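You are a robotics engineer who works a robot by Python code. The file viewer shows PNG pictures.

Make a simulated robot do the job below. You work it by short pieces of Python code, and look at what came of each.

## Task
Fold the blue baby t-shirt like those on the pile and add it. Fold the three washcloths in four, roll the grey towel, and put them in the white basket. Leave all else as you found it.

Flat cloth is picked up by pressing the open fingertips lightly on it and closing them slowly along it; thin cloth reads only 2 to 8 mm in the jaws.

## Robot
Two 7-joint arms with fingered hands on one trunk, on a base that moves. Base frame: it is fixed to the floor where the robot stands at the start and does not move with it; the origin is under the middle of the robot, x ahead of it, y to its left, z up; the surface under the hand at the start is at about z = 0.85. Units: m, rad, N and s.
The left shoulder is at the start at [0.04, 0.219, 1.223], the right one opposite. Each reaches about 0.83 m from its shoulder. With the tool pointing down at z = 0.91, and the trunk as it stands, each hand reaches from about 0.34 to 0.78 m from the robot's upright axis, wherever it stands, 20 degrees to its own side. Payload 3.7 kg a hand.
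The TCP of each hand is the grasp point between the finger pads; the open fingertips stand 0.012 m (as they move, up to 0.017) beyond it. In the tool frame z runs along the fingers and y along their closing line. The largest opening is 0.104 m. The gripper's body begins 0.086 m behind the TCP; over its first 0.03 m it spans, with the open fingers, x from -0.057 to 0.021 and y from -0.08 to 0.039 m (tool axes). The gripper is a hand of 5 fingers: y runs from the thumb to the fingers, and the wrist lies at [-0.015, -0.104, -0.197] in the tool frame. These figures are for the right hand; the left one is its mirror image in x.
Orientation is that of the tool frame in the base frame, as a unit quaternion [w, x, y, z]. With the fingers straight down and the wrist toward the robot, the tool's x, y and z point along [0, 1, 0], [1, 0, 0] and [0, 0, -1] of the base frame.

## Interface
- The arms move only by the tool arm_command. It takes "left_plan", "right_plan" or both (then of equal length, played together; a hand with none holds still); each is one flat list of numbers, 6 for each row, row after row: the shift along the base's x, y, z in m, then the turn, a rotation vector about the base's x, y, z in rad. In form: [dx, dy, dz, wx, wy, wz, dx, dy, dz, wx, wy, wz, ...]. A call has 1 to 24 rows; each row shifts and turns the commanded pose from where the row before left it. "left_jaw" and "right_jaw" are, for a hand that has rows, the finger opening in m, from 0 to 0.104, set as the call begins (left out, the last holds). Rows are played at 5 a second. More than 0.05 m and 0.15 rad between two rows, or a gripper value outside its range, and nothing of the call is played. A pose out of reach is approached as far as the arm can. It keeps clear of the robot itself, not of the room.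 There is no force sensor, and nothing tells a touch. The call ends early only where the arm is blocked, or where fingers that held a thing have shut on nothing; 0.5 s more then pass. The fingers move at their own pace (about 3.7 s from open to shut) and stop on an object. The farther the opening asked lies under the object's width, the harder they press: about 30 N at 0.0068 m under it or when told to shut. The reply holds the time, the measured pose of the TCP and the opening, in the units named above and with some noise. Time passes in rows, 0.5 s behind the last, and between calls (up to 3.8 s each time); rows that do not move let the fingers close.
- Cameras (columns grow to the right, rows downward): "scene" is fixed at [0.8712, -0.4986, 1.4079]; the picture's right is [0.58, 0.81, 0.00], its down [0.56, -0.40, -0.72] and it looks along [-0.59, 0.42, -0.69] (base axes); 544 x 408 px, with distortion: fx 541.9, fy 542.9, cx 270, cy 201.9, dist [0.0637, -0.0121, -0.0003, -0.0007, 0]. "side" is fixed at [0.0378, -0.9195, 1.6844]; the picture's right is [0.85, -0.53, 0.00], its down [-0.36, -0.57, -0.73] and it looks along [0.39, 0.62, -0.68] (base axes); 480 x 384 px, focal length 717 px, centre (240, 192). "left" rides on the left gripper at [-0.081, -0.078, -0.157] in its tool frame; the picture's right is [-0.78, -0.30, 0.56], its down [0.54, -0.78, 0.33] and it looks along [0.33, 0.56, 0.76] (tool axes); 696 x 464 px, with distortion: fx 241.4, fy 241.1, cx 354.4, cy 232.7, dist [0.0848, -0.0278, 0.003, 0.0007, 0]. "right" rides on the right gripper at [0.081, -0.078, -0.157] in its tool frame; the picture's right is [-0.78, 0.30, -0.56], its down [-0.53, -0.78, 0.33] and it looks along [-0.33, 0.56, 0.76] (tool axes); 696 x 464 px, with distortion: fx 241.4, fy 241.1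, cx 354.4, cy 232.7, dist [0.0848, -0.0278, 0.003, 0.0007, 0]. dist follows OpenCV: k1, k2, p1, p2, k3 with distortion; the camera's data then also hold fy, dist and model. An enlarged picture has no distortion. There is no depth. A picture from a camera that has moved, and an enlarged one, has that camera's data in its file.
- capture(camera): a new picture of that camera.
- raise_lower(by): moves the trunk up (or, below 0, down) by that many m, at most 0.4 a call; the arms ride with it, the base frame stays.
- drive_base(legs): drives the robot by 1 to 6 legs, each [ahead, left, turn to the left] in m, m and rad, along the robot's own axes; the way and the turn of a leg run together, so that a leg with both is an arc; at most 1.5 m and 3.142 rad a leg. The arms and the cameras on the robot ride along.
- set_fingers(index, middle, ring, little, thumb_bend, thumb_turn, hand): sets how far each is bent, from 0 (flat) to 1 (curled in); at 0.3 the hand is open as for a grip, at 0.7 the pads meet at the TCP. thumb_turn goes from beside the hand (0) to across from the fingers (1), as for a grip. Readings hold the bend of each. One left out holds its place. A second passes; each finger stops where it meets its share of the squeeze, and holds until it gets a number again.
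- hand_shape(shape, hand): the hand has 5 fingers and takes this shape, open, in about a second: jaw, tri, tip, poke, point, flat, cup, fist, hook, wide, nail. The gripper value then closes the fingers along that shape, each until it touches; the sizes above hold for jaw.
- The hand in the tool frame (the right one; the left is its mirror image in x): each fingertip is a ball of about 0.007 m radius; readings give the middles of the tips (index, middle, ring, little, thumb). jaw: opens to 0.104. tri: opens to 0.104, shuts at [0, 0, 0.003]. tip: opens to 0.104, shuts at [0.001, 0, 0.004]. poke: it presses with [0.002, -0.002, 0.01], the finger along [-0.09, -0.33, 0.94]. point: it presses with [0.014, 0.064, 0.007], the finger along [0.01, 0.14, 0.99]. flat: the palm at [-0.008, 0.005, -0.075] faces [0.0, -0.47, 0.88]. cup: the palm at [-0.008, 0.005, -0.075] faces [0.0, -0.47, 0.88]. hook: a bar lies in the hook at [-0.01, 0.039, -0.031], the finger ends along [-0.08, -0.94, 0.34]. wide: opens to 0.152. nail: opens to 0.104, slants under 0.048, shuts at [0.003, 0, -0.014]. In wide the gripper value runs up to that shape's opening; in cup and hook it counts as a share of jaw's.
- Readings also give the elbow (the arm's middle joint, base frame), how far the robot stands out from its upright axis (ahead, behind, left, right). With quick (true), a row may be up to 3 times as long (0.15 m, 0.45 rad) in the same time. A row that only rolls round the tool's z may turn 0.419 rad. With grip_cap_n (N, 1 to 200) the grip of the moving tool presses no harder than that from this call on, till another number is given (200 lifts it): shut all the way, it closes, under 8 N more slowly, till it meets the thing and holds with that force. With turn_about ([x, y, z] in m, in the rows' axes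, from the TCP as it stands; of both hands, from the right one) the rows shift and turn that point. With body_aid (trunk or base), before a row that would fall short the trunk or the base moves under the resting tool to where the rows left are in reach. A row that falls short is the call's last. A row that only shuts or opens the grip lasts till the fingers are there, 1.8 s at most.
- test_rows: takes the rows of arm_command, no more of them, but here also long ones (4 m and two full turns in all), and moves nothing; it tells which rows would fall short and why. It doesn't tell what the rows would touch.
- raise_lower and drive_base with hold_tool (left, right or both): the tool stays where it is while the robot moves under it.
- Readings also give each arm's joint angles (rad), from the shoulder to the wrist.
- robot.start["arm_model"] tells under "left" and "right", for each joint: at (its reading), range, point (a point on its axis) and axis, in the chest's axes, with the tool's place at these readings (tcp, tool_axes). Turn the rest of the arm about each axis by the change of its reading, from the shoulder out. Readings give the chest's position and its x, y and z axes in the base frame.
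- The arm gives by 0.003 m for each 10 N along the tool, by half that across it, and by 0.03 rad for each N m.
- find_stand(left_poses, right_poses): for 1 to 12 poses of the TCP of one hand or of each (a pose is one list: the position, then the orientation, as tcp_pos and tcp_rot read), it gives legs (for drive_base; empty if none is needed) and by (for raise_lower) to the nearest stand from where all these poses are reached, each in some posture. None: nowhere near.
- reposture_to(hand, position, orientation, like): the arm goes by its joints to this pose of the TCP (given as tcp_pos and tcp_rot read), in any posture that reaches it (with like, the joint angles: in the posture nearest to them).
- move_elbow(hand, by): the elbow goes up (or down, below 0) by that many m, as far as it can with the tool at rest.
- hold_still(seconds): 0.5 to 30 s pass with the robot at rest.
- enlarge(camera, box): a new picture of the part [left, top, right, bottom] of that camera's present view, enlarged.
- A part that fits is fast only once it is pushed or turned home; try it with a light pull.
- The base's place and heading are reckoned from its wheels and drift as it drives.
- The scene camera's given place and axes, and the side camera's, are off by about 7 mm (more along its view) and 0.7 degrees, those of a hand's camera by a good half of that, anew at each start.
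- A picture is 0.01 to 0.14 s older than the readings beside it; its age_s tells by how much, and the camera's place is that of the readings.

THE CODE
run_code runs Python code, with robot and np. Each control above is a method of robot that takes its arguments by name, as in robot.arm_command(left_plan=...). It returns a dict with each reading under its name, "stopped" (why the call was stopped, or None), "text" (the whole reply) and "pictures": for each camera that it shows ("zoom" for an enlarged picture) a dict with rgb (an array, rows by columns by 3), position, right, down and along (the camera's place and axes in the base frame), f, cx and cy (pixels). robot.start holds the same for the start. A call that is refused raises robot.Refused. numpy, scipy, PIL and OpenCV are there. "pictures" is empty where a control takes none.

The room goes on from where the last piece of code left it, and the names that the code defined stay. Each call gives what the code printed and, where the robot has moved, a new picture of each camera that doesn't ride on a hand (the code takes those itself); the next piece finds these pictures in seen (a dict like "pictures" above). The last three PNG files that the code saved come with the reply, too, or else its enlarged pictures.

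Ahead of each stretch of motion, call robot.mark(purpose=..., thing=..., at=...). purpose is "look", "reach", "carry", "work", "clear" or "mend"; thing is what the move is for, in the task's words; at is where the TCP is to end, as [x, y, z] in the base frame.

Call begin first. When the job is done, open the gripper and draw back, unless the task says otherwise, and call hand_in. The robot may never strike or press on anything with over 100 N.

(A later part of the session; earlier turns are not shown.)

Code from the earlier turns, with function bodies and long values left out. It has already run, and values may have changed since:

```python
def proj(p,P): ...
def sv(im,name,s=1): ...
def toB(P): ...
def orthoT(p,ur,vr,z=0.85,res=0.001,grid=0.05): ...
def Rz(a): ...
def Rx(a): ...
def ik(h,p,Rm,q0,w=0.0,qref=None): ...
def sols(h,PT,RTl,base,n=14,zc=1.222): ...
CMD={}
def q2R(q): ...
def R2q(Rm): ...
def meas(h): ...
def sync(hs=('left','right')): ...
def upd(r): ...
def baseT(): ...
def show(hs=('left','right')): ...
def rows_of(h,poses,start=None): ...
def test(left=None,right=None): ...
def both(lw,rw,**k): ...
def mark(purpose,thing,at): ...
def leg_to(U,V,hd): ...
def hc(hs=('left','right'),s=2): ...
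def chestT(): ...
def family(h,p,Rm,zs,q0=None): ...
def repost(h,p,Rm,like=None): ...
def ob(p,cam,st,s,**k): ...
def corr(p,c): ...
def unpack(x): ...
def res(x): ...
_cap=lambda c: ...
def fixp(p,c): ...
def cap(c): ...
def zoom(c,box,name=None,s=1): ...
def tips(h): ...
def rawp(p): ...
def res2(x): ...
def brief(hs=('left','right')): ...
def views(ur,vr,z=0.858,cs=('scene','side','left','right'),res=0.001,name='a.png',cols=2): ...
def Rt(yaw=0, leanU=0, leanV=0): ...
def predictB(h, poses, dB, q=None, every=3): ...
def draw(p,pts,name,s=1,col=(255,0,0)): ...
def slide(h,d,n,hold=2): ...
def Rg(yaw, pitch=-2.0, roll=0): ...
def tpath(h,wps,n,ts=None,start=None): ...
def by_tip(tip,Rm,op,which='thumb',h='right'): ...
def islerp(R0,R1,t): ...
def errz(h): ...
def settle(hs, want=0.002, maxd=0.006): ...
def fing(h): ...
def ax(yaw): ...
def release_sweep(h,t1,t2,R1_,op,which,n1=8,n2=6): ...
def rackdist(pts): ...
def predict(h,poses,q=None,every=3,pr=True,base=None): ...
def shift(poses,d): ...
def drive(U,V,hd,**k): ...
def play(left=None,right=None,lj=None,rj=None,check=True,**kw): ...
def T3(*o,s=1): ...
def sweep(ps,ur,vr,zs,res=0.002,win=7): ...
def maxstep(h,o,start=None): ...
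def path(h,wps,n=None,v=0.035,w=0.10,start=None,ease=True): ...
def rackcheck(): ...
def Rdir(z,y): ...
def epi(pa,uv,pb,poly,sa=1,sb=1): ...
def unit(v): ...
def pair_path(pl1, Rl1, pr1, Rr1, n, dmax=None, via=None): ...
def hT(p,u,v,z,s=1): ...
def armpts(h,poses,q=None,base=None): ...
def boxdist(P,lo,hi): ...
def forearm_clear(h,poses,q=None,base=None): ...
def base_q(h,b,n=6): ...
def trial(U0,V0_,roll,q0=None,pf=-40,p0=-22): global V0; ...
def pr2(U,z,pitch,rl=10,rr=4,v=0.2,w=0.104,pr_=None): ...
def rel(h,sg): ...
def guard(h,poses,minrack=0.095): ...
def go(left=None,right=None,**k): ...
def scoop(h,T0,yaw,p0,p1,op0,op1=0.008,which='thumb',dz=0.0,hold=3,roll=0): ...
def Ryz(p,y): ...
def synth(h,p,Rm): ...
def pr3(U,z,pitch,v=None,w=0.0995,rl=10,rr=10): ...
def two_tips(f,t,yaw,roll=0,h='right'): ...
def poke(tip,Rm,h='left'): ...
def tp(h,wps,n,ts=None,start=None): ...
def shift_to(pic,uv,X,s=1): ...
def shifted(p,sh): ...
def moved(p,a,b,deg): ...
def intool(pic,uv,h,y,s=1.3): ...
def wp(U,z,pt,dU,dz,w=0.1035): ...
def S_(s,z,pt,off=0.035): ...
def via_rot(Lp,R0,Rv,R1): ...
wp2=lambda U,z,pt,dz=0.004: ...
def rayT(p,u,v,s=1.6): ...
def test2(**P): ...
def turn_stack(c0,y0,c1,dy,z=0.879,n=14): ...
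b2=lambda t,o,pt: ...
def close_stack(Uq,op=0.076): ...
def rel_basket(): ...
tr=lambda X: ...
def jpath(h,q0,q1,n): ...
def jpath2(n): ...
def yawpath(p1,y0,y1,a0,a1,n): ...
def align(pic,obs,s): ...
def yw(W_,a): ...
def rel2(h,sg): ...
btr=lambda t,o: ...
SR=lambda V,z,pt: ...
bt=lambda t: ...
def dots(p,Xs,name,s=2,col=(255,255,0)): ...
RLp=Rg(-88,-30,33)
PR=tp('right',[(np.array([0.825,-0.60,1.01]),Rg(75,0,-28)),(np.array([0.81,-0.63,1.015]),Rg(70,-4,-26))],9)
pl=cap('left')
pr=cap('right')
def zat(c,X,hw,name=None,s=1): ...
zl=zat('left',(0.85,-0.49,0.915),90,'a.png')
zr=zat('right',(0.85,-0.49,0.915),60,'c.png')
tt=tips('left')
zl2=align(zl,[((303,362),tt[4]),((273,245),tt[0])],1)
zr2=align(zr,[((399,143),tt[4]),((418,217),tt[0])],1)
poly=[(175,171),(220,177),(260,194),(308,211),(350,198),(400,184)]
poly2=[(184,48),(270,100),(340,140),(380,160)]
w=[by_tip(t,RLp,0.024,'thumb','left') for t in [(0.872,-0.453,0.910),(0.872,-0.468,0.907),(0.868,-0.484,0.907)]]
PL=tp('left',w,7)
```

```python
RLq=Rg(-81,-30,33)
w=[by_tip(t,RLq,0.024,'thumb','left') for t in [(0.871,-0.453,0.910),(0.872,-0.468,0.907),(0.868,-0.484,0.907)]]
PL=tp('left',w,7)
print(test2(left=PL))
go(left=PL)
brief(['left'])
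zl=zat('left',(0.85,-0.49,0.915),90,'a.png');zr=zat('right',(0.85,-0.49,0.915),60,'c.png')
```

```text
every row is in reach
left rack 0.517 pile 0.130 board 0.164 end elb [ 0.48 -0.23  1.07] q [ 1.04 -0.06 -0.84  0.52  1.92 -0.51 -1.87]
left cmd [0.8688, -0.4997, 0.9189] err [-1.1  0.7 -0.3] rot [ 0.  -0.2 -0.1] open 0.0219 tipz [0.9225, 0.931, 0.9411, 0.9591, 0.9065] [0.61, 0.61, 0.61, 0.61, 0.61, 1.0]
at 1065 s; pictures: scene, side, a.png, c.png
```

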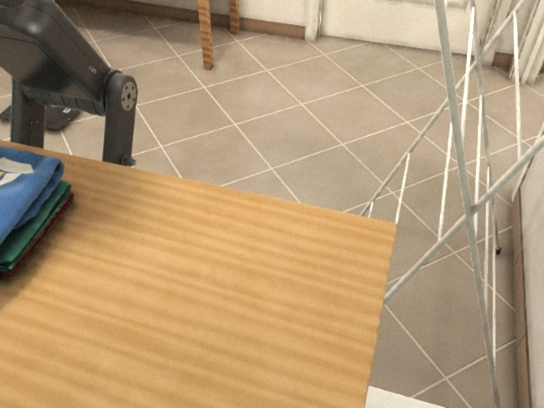

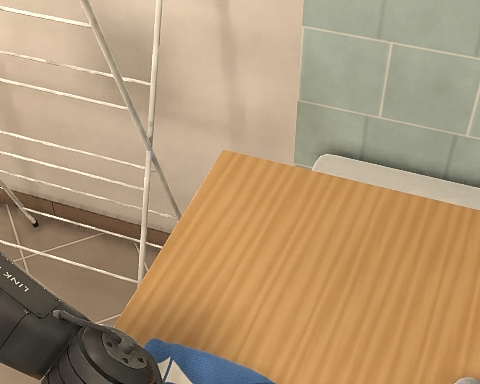

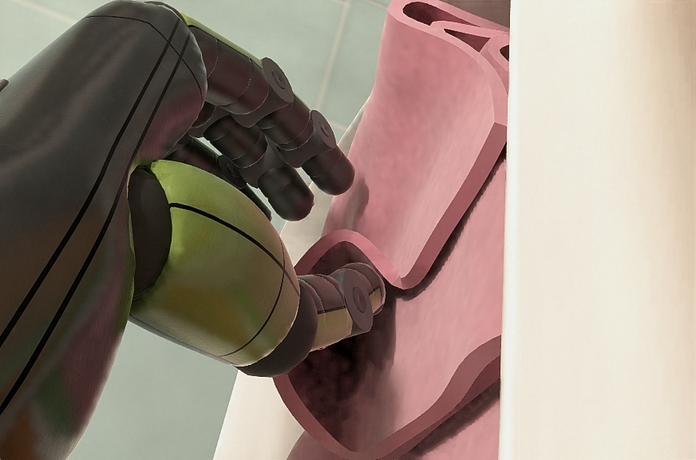

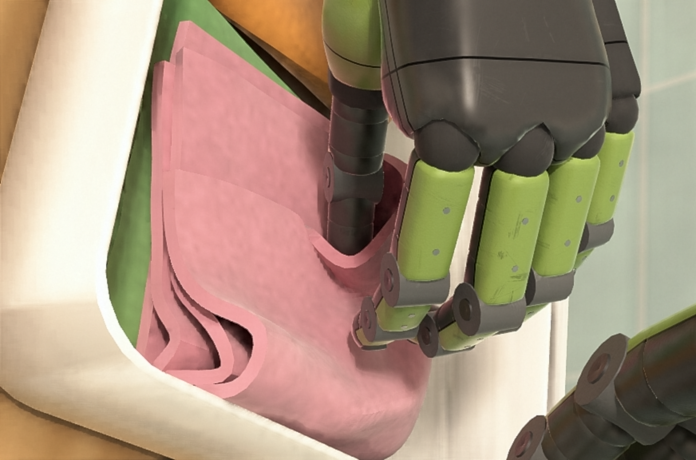

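```python
mark('work','pink washcloth',[0.866,-0.46,0.935])
go(left=[CMD['left']]*2,lj=0.0)
p0=CMD['left'][0].copy()
PL=tp('left',[(p0+np.array([0,0.008,0.012]),Rg(-82,-32,33)),(p0+np.array([0.002,0.03,0.018]),Rg(-86,-35,33))],7)
print(test2(left=PL))
go(left=PL)
brief(['left'])
zl=zat('left',(0.85,-0.49,0.915),90,'a.png');zr=zat('right',(0.85,-0.49,0.915),60,'c.png')
```

```text
left rack 0.517 pile 0.145 board 0.164 end elb [ 0.48 -0.22  1.08] q [ 1.06 -0.04 -0.95  0.52  2.06 -0.48 -1.9 ]
every row is in reach
left rack 0.517 pile 0.134 board 0.166 end elb [ 0.49 -0.21  1.09] q [ 1.08 -0.01 -0.82  0.44  2.17 -0.7  -2.07]
left cmd [0.8708, -0.4697, 0.9369] err [-0.9  0.2 -1. ] rot [-0.1 -0.3  0.2] open 0.0 tipz [0.9322, 0.9384, 0.9475, 0.9647, 0.9279] [0.67, 0.71, 0.72, 0.72, 0.7, 1.0]
at 1069 s; pictures: scene, side, a.png, c.png
```

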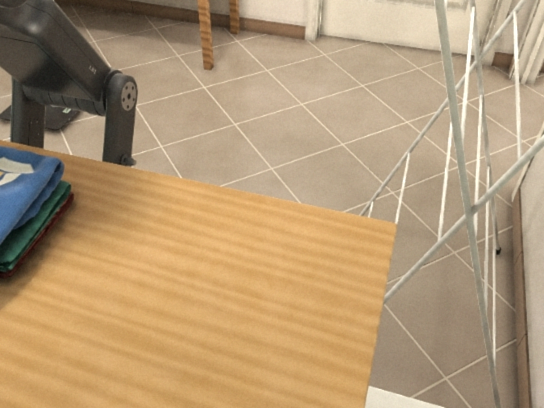

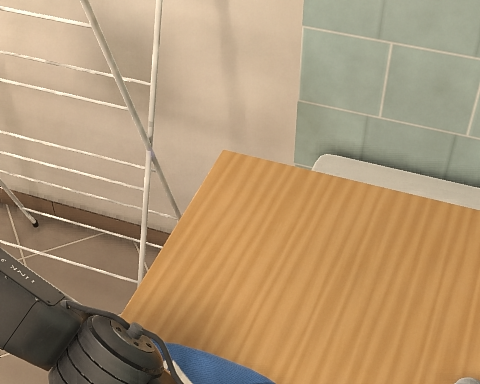

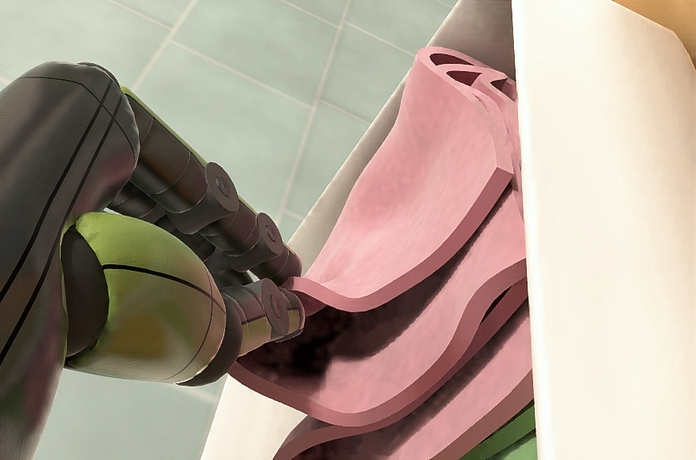

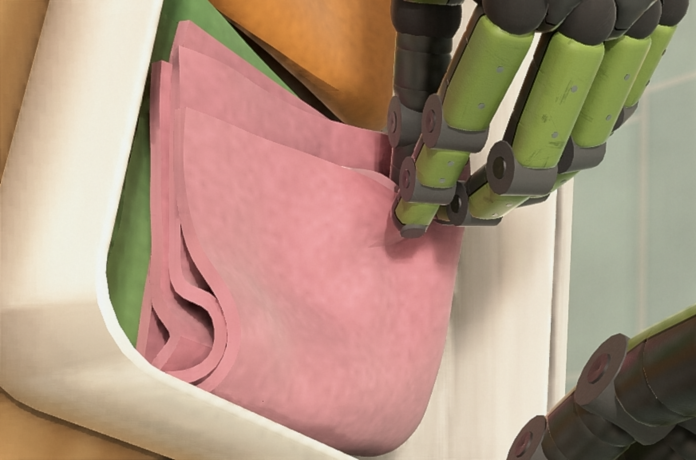

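```python
p0=CMD['left'][0].copy()
PL=tp('left',[(p0+np.array([-0.003,0.02,-0.004]),Rg(-88,-37,33)),(p0+np.array([-0.006,0.036,-0.012]),Rg(-88,-38,33))],7)
print(test2(left=PL))
go(left=PL)
brief(['left'])
zl=zat('left',(0.85,-0.47,0.915),100,'a.png');zr=zat('right',(0.85,-0.49,0.915),60,'c.png')
```

```text
every row is in reach
left rack 0.517 pile 0.109 board 0.144 end elb [ 0.49 -0.2   1.08] q [ 1.05  0.03 -0.73  0.38  2.22 -0.84 -2.19]
left cmd [0.8648, -0.4337, 0.9249] err [-0.5  0.5 -0.8] rot [ 0.1 -0.2 -0. ] open 0.0 tipz [0.9208, 0.9265, 0.9351, 0.952, 0.9159] [0.67, 0.71, 0.72, 0.72, 0.7, 1.0]
at 1071 s; pictures: scene, side, a.png, c.png
```

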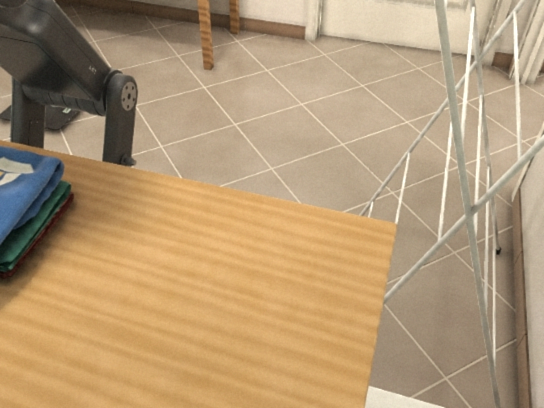

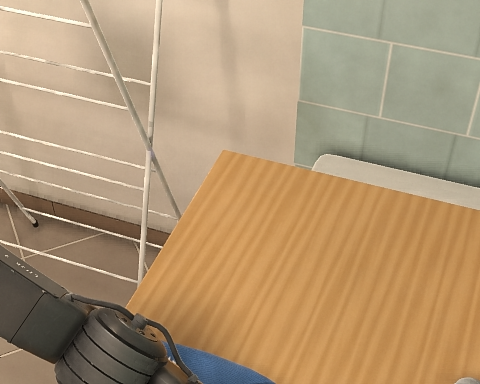

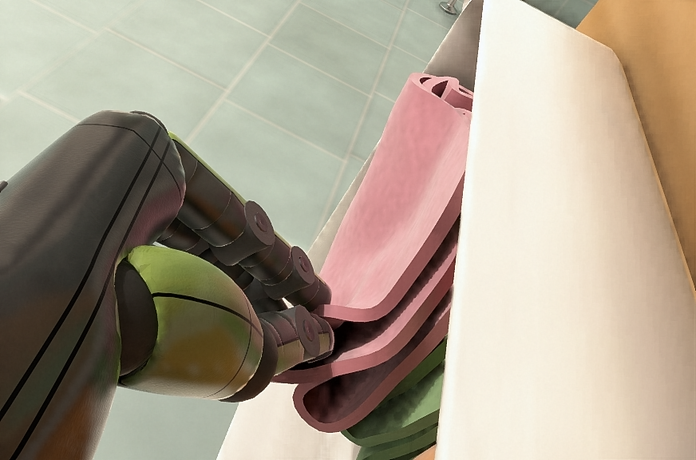

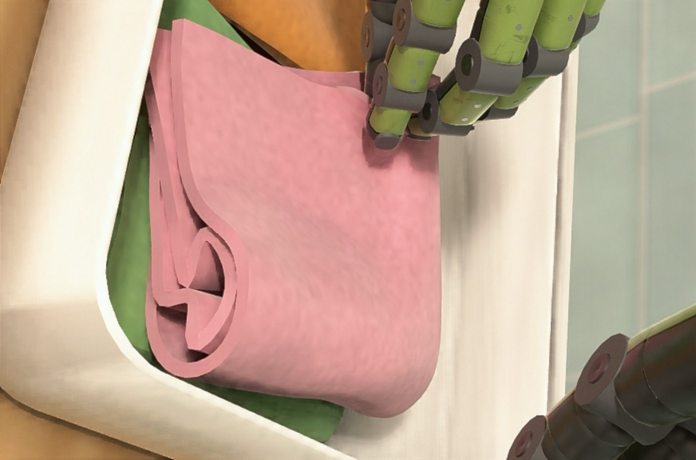

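```python
p0,R0=CMD['left']
go(left=[(p0+np.array([0,-0.004,-0.001]),R0),(p0+np.array([0,-0.008,-0.002]),R0)])
mark('clear','pink washcloth',[0.85,-0.38,0.96])
go(left=[CMD['left']]*3,lj=0.024)
p0,R0=CMD['left']
PL=tp('left',[(p0+np.array([0,0.014,0.002]),R0),(p0+np.array([-0.004,0.034,0.012]),R0),(p0+np.array([-0.02,0.06,0.05]),Rg(-75,-30,25))],9)
print(test2(left=PL))
go(left=PL)
brief(['left'])
zl=zat('left',(0.85,-0.49,0.905),80,'a.png');zr=zat('right',(0.85,-0.49,0.915),70,'c.png')
```

```text
left rack 0.517 pile 0.110 board 0.142 end elb [ 0.49 -0.21  1.08] q [ 1.06  0.   -0.71  0.34  2.2  -0.84 -2.21]
left rack 0.517 pile 0.112 board 0.142 end elb [ 0.49 -0.21  1.08] q [ 1.06  0.   -0.71  0.34  2.2  -0.85 -2.21]
every row is in reach
left rack 0.515 pile 0.105 board 0.143 end elb [ 0.47 -0.09  1.09] q [ 1.08  0.4  -1.09  1.06  1.89 -0.51 -1.31]
left cmd [0.8448, -0.3817, 0.9729] err [-1.   0.7 -0.3] rot [-0.2 -0.2 -0.4] open 0.024 tipz [0.9764, 0.9826, 0.9924, 1.0085, 0.9602] [0.61, 0.61, 0.61, 0.61, 0.61, 1.0]
at 1076 s; pictures: scene, side, a.png, c.png
```

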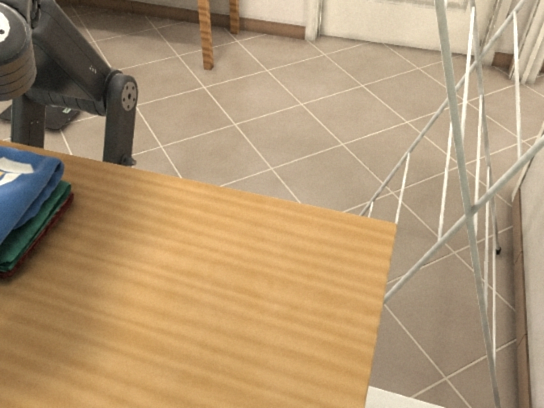

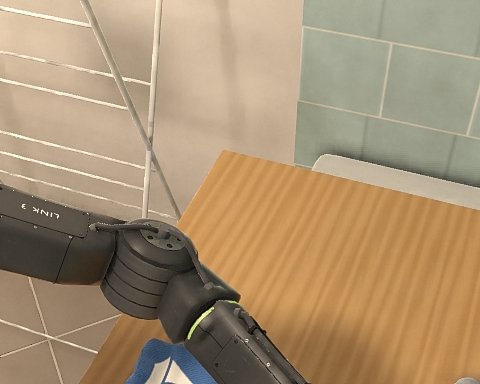

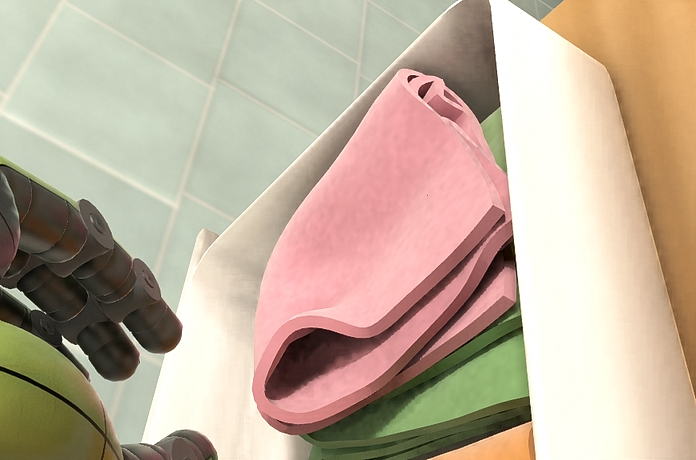

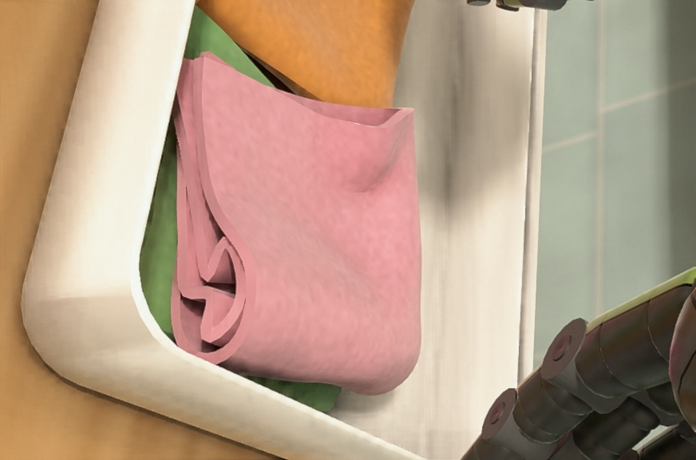

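```python
print('corner');T3((zl,493,205),(zr,204,54))
print('loop top');T3((zl,402,70),(zr,255,300))
print('far fold');T3((zl,290,322),(zr,413,110))
pr=cap('right')
sv(orthoT(pr,(0.74,1.0),(-0.60,-0.16),0.90,0.0005),'b.png')
```

```text
corner
[ 0.782 -0.454  0.905] [0.003, 0.003]
loop top
[ 0.811 -0.541  0.919] [0.002, 0.002]
far fold
[ 0.856 -0.432  0.932] [0.0048, 0.0048]
at 1076 s; pictures: b.png
```

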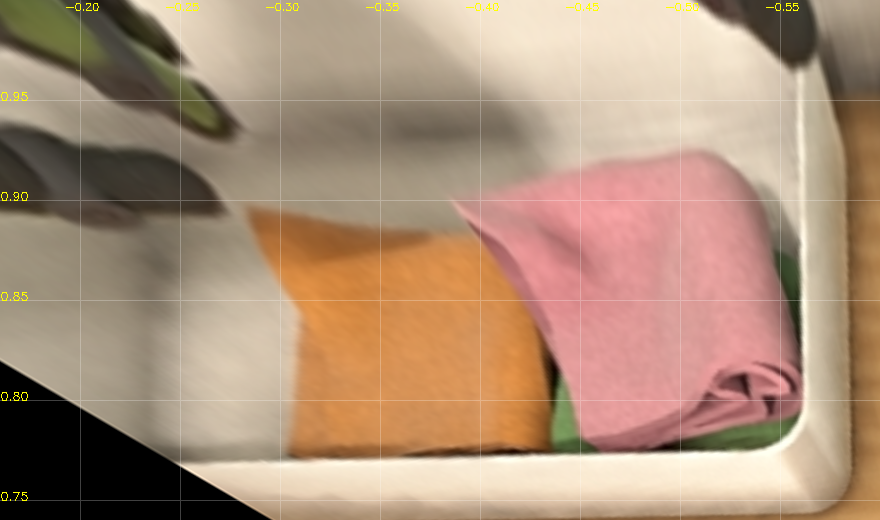

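```python
pl_=(np.array([0.74,-0.235,1.04]),Rg(-25,-8,0));pr_=(np.array([0.74,-0.575,1.04]),Rg(25,-8,0))
PL=tp('left',[pl_],14);PR=tp('right',[pr_],len(PL))
print(test2(left=PL,right=PR))
q=predict('left',PL,every=0)
d=np.array([0.031,0.335,0])
predict('left',[(pl_[0]+d,pl_[1])],q=q,base=(0.19,-0.08,0),every=1)
predict('right',PR,every=0)
```

```text
every row is in reach
left rack 0.418 worst err 0.0001 lowest elbow over board 1.10 end elb [0.418 0.037 1.19 ] q [ 1.41  0.87 -1.35  1.73  1.13 -0.97  0.49]
0 [0.771 0.1   1.04 ] elb [0.447 0.37  1.19 ] q [ 1.41  0.86 -1.35  1.71  1.14 -0.96  0.48] e 0.0000
left rack 0.209 worst err 0.0000 lowest elbow over board 1.19 end elb [0.447 0.37  1.19 ] q [ 1.41  0.86 -1.35  1.71  1.14 -0.96  0.48]
right rack 0.929 worst err 0.0000 lowest elbow over board 1.18 end elb [ 0.428 -0.856  1.188] q [ 1.39  0.85 -1.33  1.75  1.1  -0.99  0.54]
at 1076 s; pictures: scene, side
```

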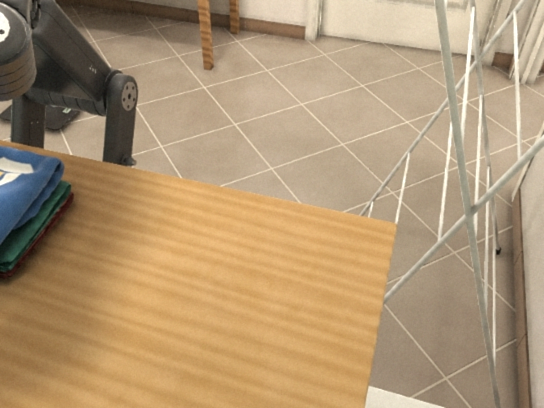

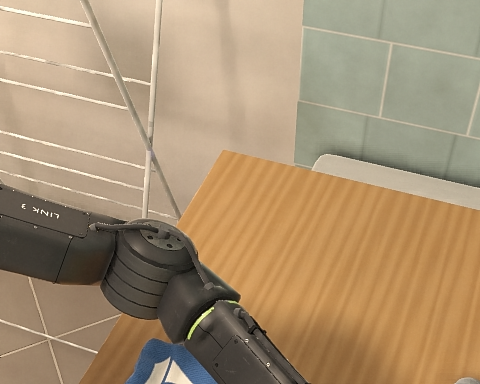

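```python
mark('reach','grey towel',pl_[0]+d)
go(left=PL,right=PR,lj=0.05,rj=0.05)
r=drive(0.19,-0.08,0);print(r['stopped'],baseT())
brief()
pl=cap('left');pr=cap('right')
zl=zat('left',(0.89,-0.045,0.88),100,'a.png',1.6);zr=zat('right',(0.89,-0.045,0.88),100,'c.png',1.6)
```

```text
left rack 0.418 pile 0.166 board 0.235 end elb [0.42 0.04 1.19] q [ 1.41  0.87 -1.35  1.73  1.13 -0.97  0.49]
right rack 0.929 pile 0.532 board 0.350 end elb [ 0.43 -0.86  1.19] q [ 1.39  0.85 -1.33  1.75  1.1  -0.99  0.54]
None [ 0.188 -0.072  0.647]
left cmd [0.7677, 0.1108, 1.0392] err [0. 0. 0.] rot [0. 0. 0.] open 0.0495 tipz [1.04, 1.04, 1.0437, 1.056, 1.0312] [0.51, 0.51, 0.51, 0.51, 0.51, 1.0]
right cmd [0.7706, -0.2304, 1.0418] err [0. 0. 0.] rot [0. 0. 0.] open 0.0492 tipz [1.0429, 1.0428, 1.046, 1.0587, 1.0346] [0.51, 0.51, 0.51, 0.51, 0.51, 1.0]
at 1083 s; pictures: scene, side, a.png, c.png
```

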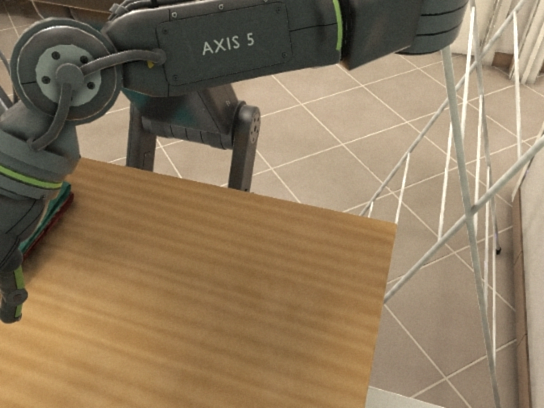

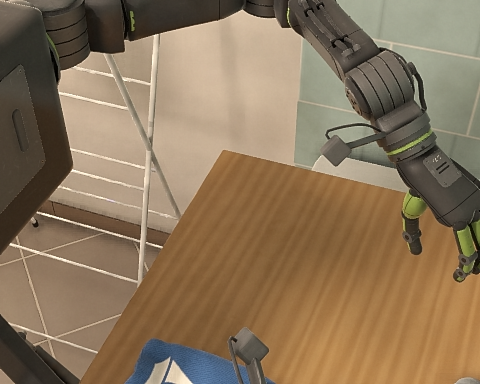

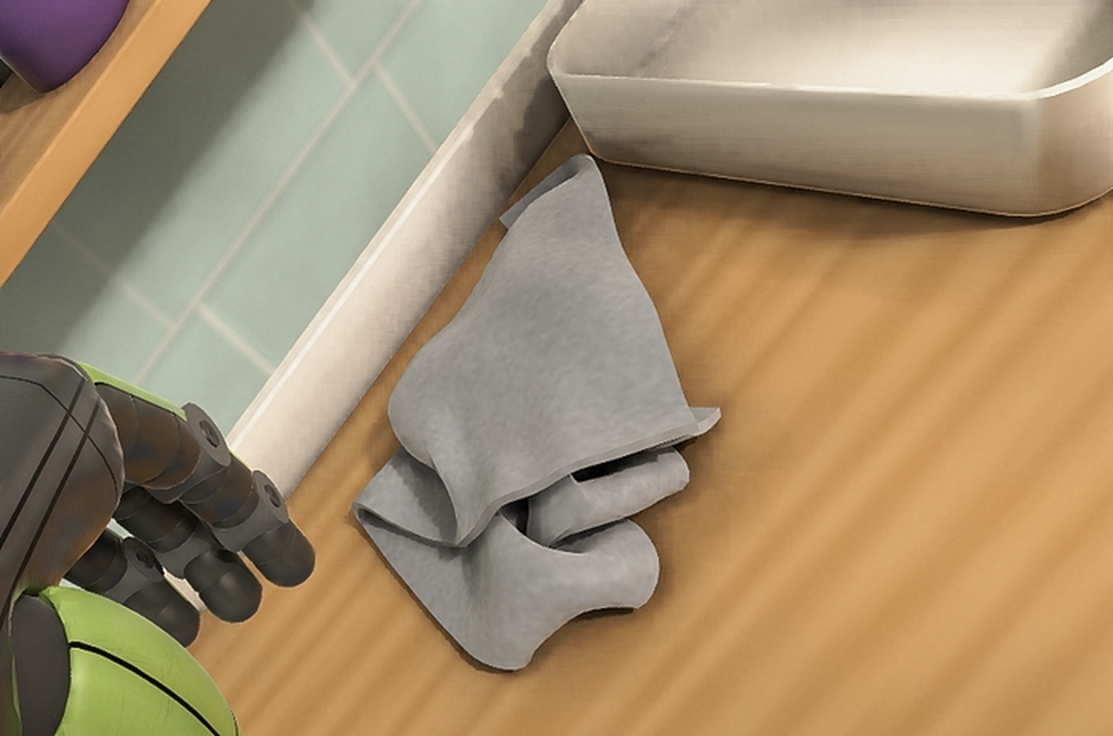

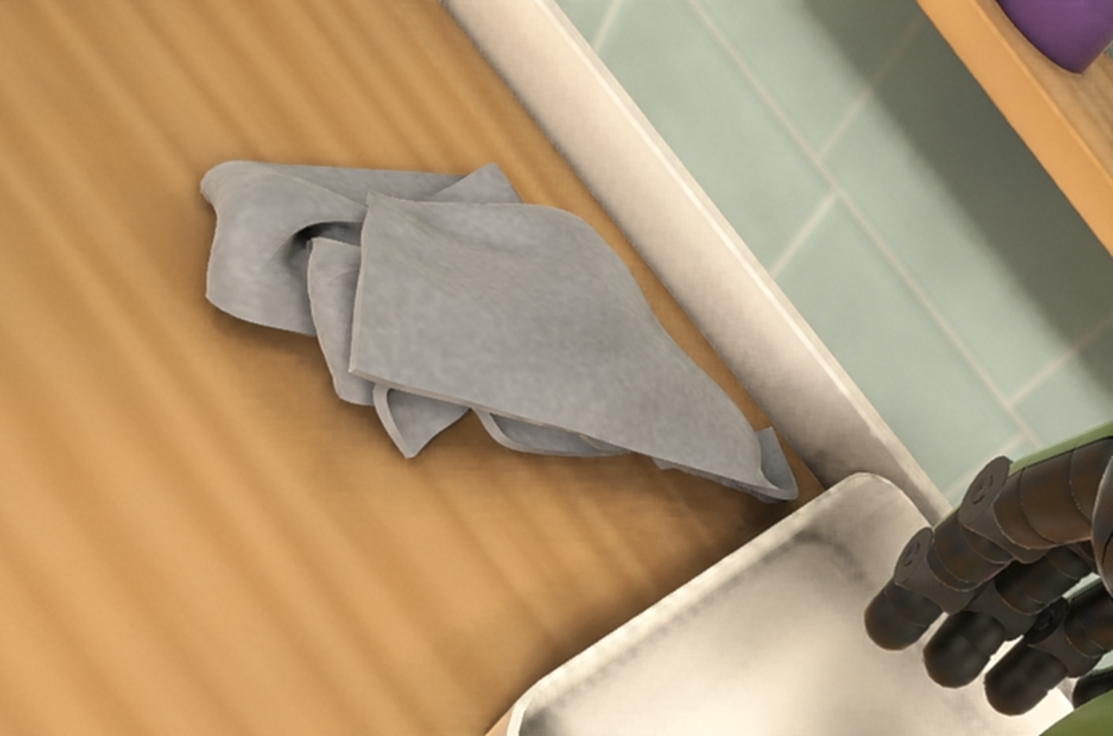

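```python
zl=zat('left',(0.885,-0.035,0.875),72,'a.png',2);zr=zat('right',(0.885,-0.04,0.875),62,'c.png',2)
pl=cap('left');pr=cap('right')
a=orthoT(pl,(0.76,1.02),(-0.2,0.12),0.87,0.0005);b=orthoT(pr,(0.76,1.02),(-0.2,0.12),0.87,0.0005)
sv(np.hstack([a,b]),'b.png')
```

```text
at 1083 s; pictures: a.png, c.png, b.png
```

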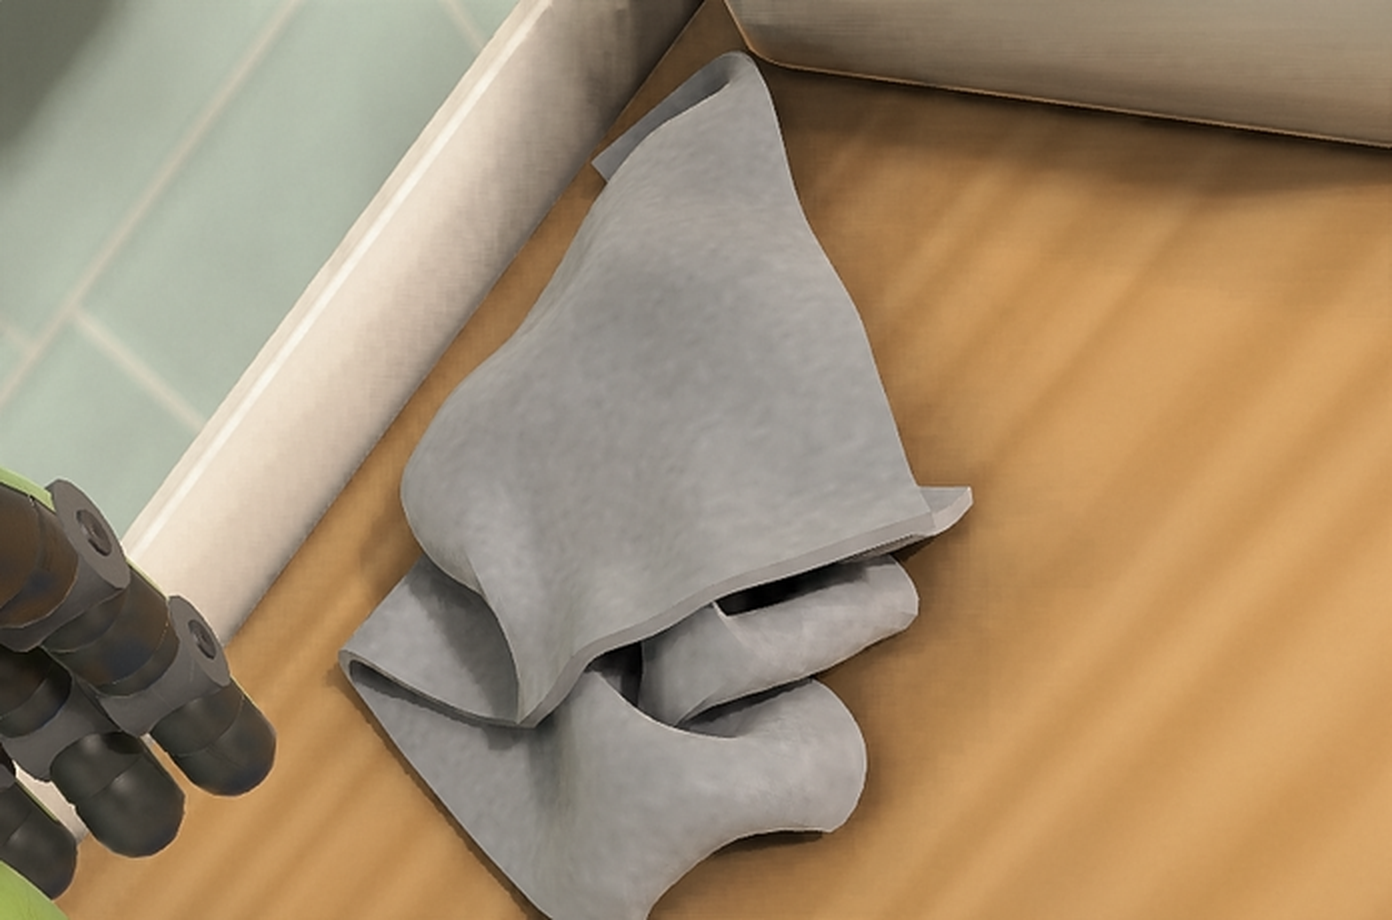

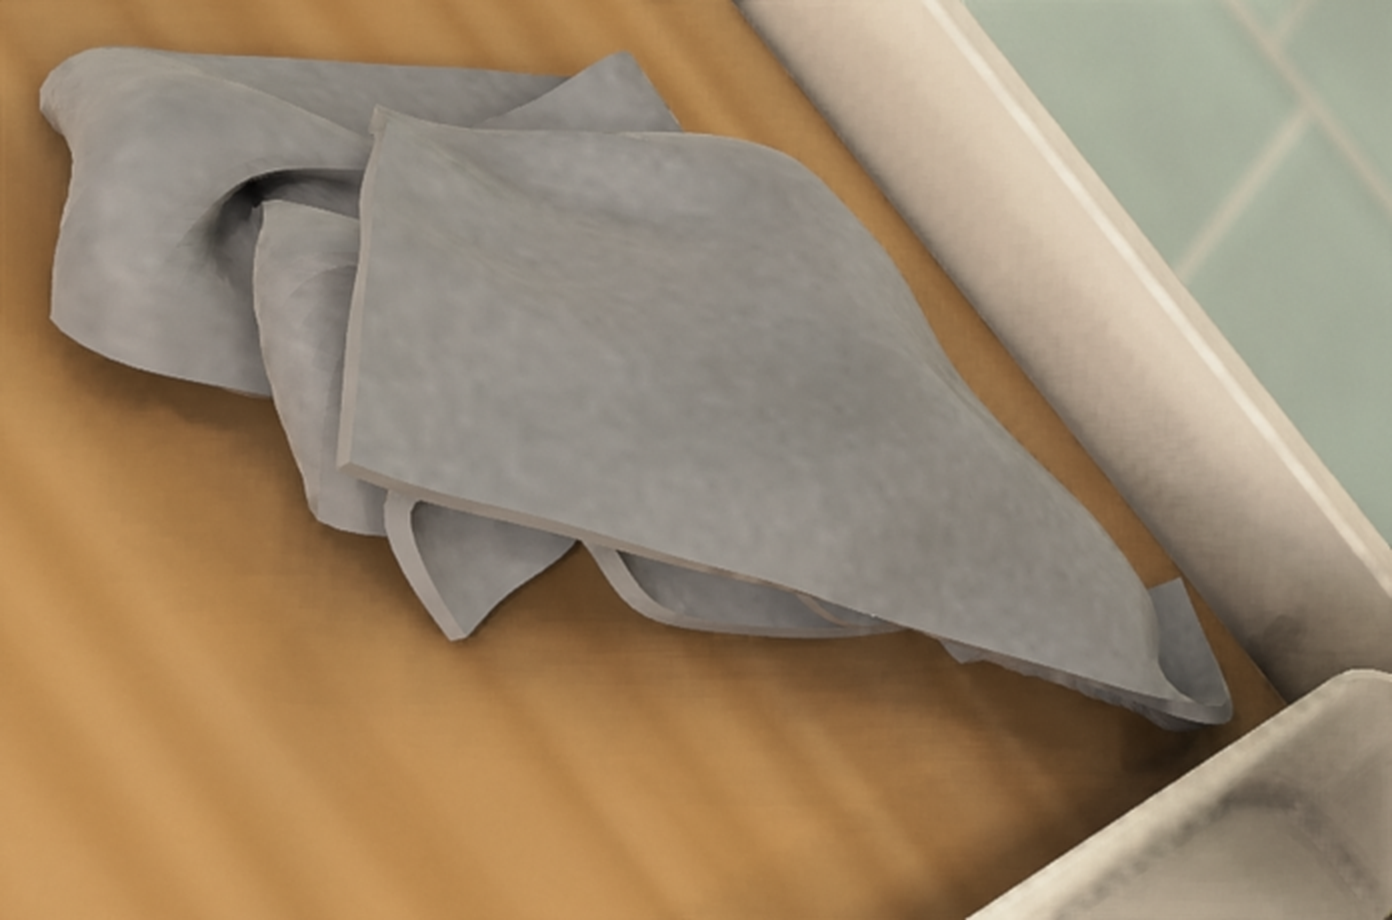

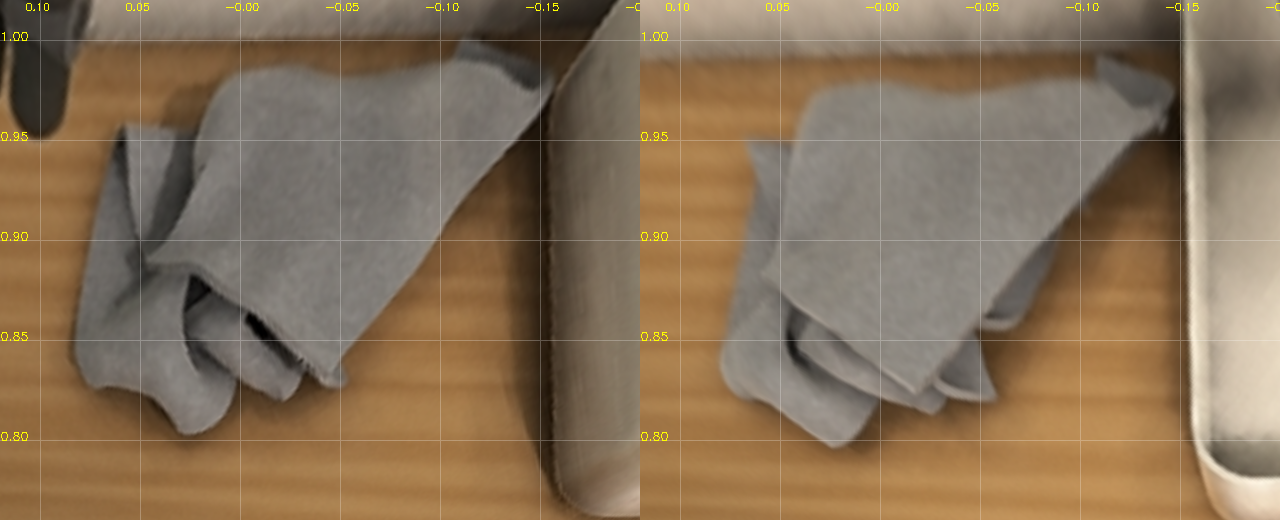

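```python
print('A top');A=T3((zl,932,512),(zr,351,461),s=2)
print('B');B=T3((zl,594,162),(zr,1180,579),s=2)
print('fold AB');F=T3((zl,742,55),(zr,1226,712),s=2)
print('left kink');K=T3((zl,522,722),(zr,378,106),s=2)
print('K2');K2=T3((zl,342,655),(zr,622,52),s=2)
print('under corner');C=T3((zl,971,489),(zr,457,638),s=2)
print('roll2 end');C2=T3((zl,915,605),(zr,316,515),s=2)
polyAB=[(351,461),(580,535),(800,590),(1000,650),(1175,700)]
E=[epi(zl,uv,zr,polyAB,2,2) for uv in [(905,450),(880,375),(850,297),(805,220),(780,130)]]
polyAD=[(351,461),(357,350),(368,250),(380,150),(385,110)]
E2=[epi(zl,uv,zr,polyAD,2,2) for uv in [(860,535),(790,560),(715,588),(640,622),(590,645)]]
poly3=[(316,515),(285,430),(258,320),(258,230)]
E3=[epi(zl,uv,zr,poly3,2,2) for uv in [(880,635),(810,670),(750,695)]]
zoom('right',[215,150,275,195],'c.png',1.6)
print(proj(cap('right'),toB(A)),proj(cap('left'),toB(A)))
```

```text
A top
[ 0.812 -0.033  0.898] [0.002, 0.002]
B
[ 0.995 -0.109  0.87 ] [0.002, 0.002]
fold AB
[ 0.965 -0.147  0.88 ] [0.0002, 0.0002]
left kink
[0.875 0.049 0.884] [0.002, 0.002]
K2
[0.944 0.06  0.878] [0.0017, 0.0017]
under corner
[ 0.828 -0.055  0.864] [0.003, 0.003]
roll2 end
[ 0.819 -0.024  0.866] [0.0031, 0.0031]
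[ 0.835 -0.048  0.89 ] 0.0001
[ 0.853 -0.063  0.89 ] 0.0001
[ 0.873 -0.08   0.89 ] 0.0002
[ 0.904 -0.1    0.884] 0.0002
[ 0.93  -0.123  0.885] 0.0
[ 0.819 -0.019  0.908] 0.0
[ 0.827 -0.008  0.91 ] 0.0001
[0.837 0.005 0.911] 0.0
[0.848 0.019 0.91 ] 0.0
[0.856 0.028 0.907] 0.0007
[ 0.815 -0.009  0.884] 0.0
[0.82  0.006 0.889] 0.0
[0.827 0.017 0.89 ] 0.0
[213.421 174.976] [472.509 205.178]
at 1083 s; pictures: c.png
```

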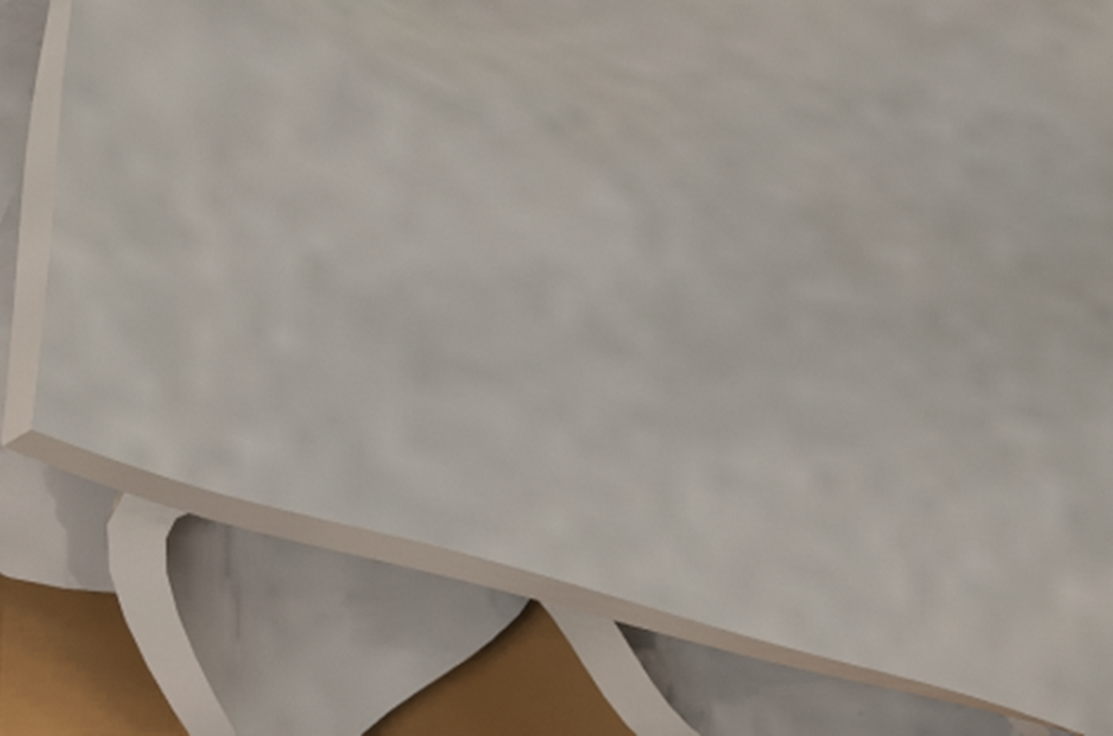

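```python
for yaw,pit,rol in [(35,-33,0),(30,-33,0),(25,-33,0),(20,-33,0),(30,-30,-8),(15,-33,0)]:
    Rm=Rg(yaw,pit,rol);f=Rz(yaw)@np.array([1,0,0])
    w=[by_tip(t,Rm,0.036,'thumb','left') for t in [A-0.05*f+[0,0,0.02],A-0.0*f+[0,0.002,-0.014],np.array([0.842,-0.024,0.903])]]
    P=tp('left',w,20)
    print(yaw,pit,rol,test2(left=P)[:150]);guard_ok=None
    try: guard('left',P)
    except Exception as e: print(e)
```

```text
35 -33 0 every row is in reach
left rack 0.205 pile 0.087 board 0.156 end elb [0.52 0.12 1.11] q [ 1.19 -0.05 -1.63  0.92  0.06 -1.53  1.82]
30 -33 0 every row is in reach
left rack 0.205 pile 0.085 board 0.156 end elb [0.52 0.14 1.1 ] q [ 1.18  0.01 -1.62  1.02  0.02 -1.48  1.8 ]
25 -33 0 every row is in reach
left rack 0.205 pile 0.084 board 0.156 end elb [0.52 0.15 1.1 ] q [ 1.17  0.07 -1.61  1.1  -0.01 -1.43  1.77]
20 -33 0 every row is in reach
left rack 0.205 pile 0.083 board 0.156 end elb [0.52 0.17 1.1 ] q [ 1.16  0.13 -1.6   1.17 -0.03 -1.36  1.74]
30 -30 -8 every row is in reach
left rack 0.205 pile 0.089 board 0.162 end elb [0.52 0.17 1.1 ] q [ 1.16  0.12 -1.56  1.16  0.   -1.4   1.85]
15 -33 0 every row is in reach
left rack 0.205 pile 0.082 board 0.156 end elb [0.52 0.19 1.1 ] q [ 1.15  0.18 -1.58  1.23 -0.06 -1.29  1.7 ]
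at 1083 s; pictures: scene, side
```

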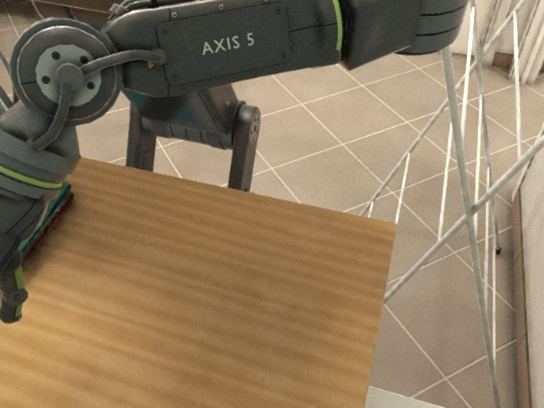

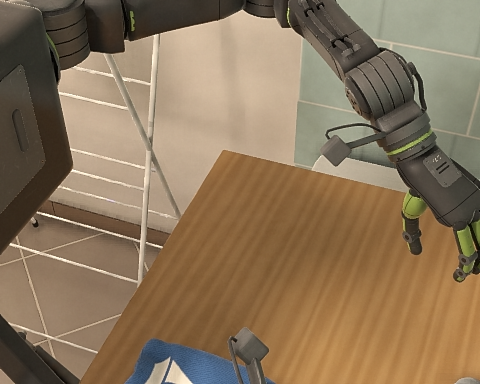

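```python
RA=Rg(35,-31,0);f=Rz(35)@np.array([1,0,0])
t0=A-0.022*f+np.array([0,0.004,-0.010])
PL=tp('left',[(np.array([0.785,0.02,0.99]),Rg(8,-20,0)),by_tip(t0,RA,0.036,'thumb','left')],16)
PR=tp('right',[(np.array([0.85,-0.30,1.03]),Rg(55,-12,0))],9)
print(test2(left=PL,right=PR+[PR[-1]]*(len(PL)-len(PR))))
mark('reach','grey towel',PL[-1][0])
go(left=PL,right=PR,lj=0.036)
brief()
zl=zat('left',A+[0.02,0,0],90,'a.png',1.6);zr=zat('right',A+[0.02,0,0],50,'c.png',1.6)
```

```text
every row is in reach
left rack 0.204 pile 0.093 board 0.166 end elb [0.52 0.13 1.1 ] q [ 1.15 -0.02 -1.65  1.11  0.07 -1.67  1.88]
right rack 0.609 pile 0.315 board 0.319 end elb [ 0.49 -0.47  1.17] q [ 1.32  0.67 -1.11  0.94  1.86 -1.08 -0.87]
left cmd [0.8111, -0.0301, 0.9038] err [-0.3 -1.2  0.2] rot [0.3 0.2 0.1] open 0.0354 tipz [0.9137, 0.9135, 0.9171, 0.9286, 0.8885] [0.56, 0.56, 0.56, 0.56, 0.57, 1.0]
right cmd [0.85, -0.3, 1.03] err [-0.2 -1.3 -0.4] rot [ 0.3  0.3 -0.2] open 0.0492 tipz [1.0329, 1.0326, 1.0358, 1.0482, 1.0203] [0.51, 0.51, 0.51, 0.51, 0.51, 1.0]
at 1087 s; pictures: scene, side, a.png, c.png
```

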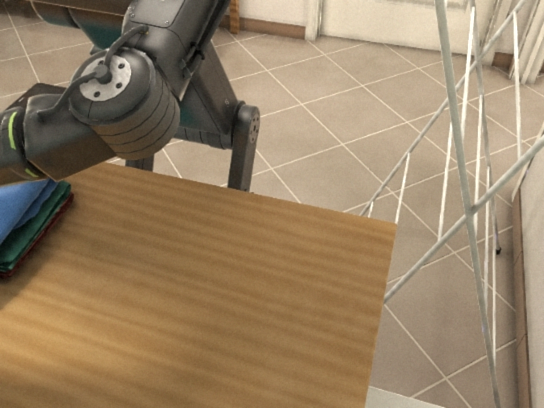

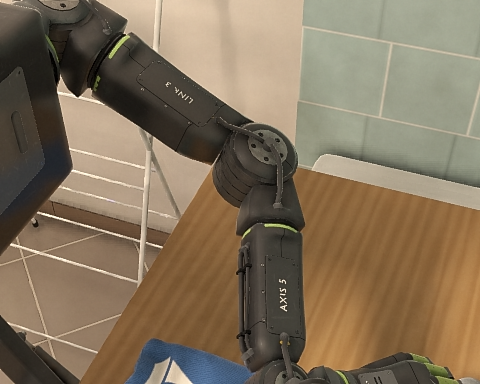

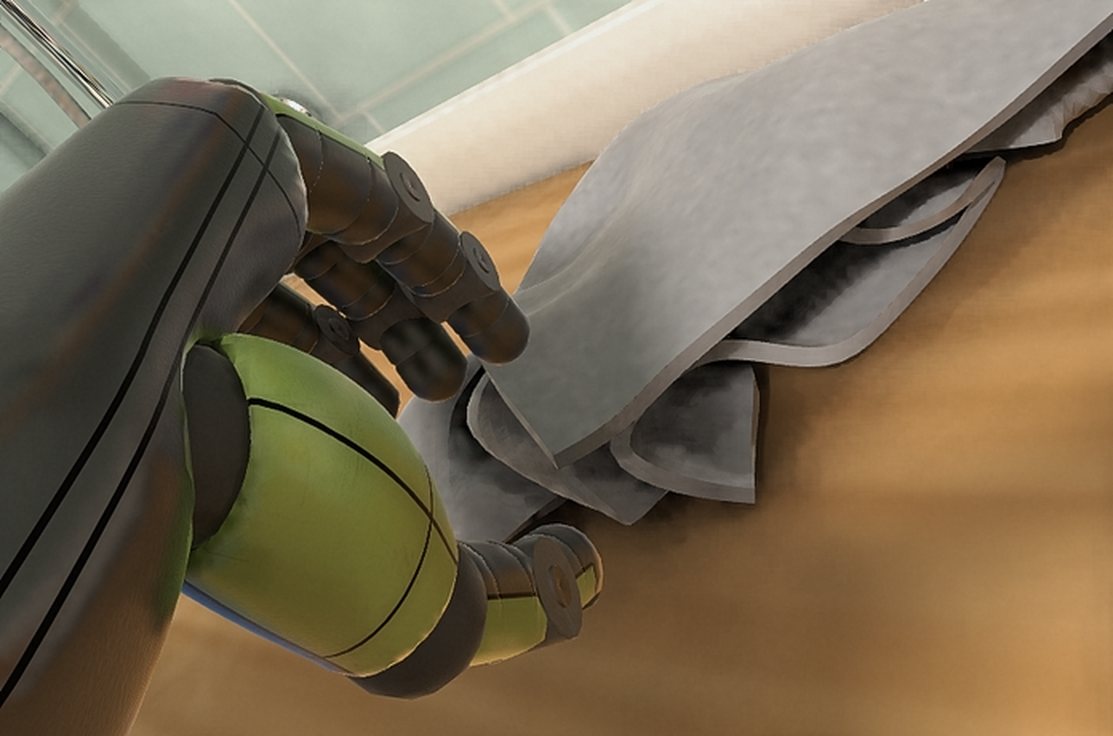

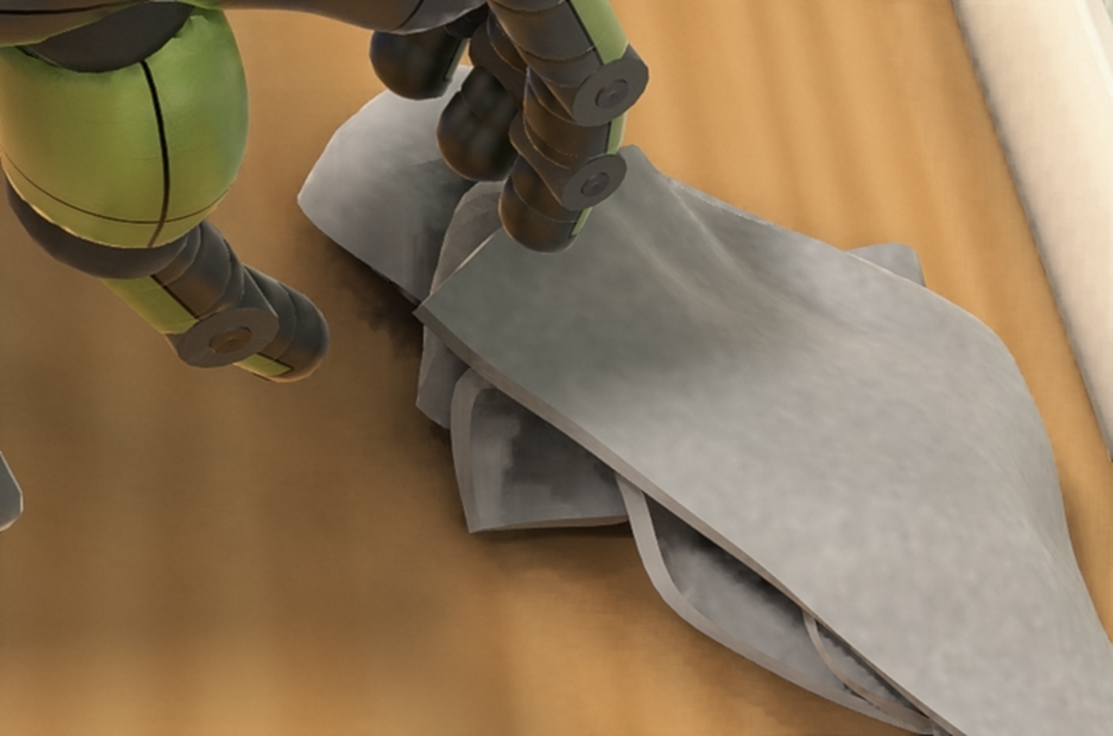

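```python
tt=tips('left');print(tt)
zl2=align(zl,[((566,560),tt[4]),((495,328),tt[0])],1.6)
zr2=align(zr,[((290,340),tt[4]),((538,214),tt[0])],1.6)
print('A');A=T3((zl2,554,456),(zr2,425,303),s=1.6)
polyAB=[(425,303),(500,368),(620,455),(720,532),(800,597)]
E=[epi(zl2,uv,zr2,polyAB,1.6,1.6) for uv in [(610,418),(660,370),(730,310)]]
polyAD=[(425,303),(500,230)]
E=[epi(zl2,uv,zr2,polyAD,1.6,1.6) for uv in [(520,412),(490,372)]]
print('under');T3((zl2,612,448),(zr2,455,385),s=1.6);T3((zl2,754,502),(zr2,470,533),s=1.6);T3((zl2,630,524),(zr2,418,405),s=1.6)
```

```text
[[ 0.834 -0.022  0.914]
 [ 0.824 -0.009  0.914]
 [ 0.812  0.004  0.917]
 [ 0.802  0.014  0.929]
 [ 0.794 -0.043  0.889]]
shift [-0.001  0.001  0.001]
shift [ 0.008 -0.006 -0.005]
A
[ 0.819 -0.025  0.888] [0.0004, 0.0004]
[ 0.832 -0.031  0.884] 0.0
[ 0.842 -0.043  0.887] 0.0001
[ 0.859 -0.054  0.885] 0.0001
[ 0.826 -0.016  0.895] 0.0
[ 0.829 -0.016  0.906] 0.0012
under
[ 0.825 -0.037  0.882] [0.0014, 0.0014]
[ 0.835 -0.046  0.849] [0.0002, 0.0002]
[ 0.827 -0.014  0.851] [0.0003, 0.0003]
at 1087 s; pictures: none, as the robot has not moved
```

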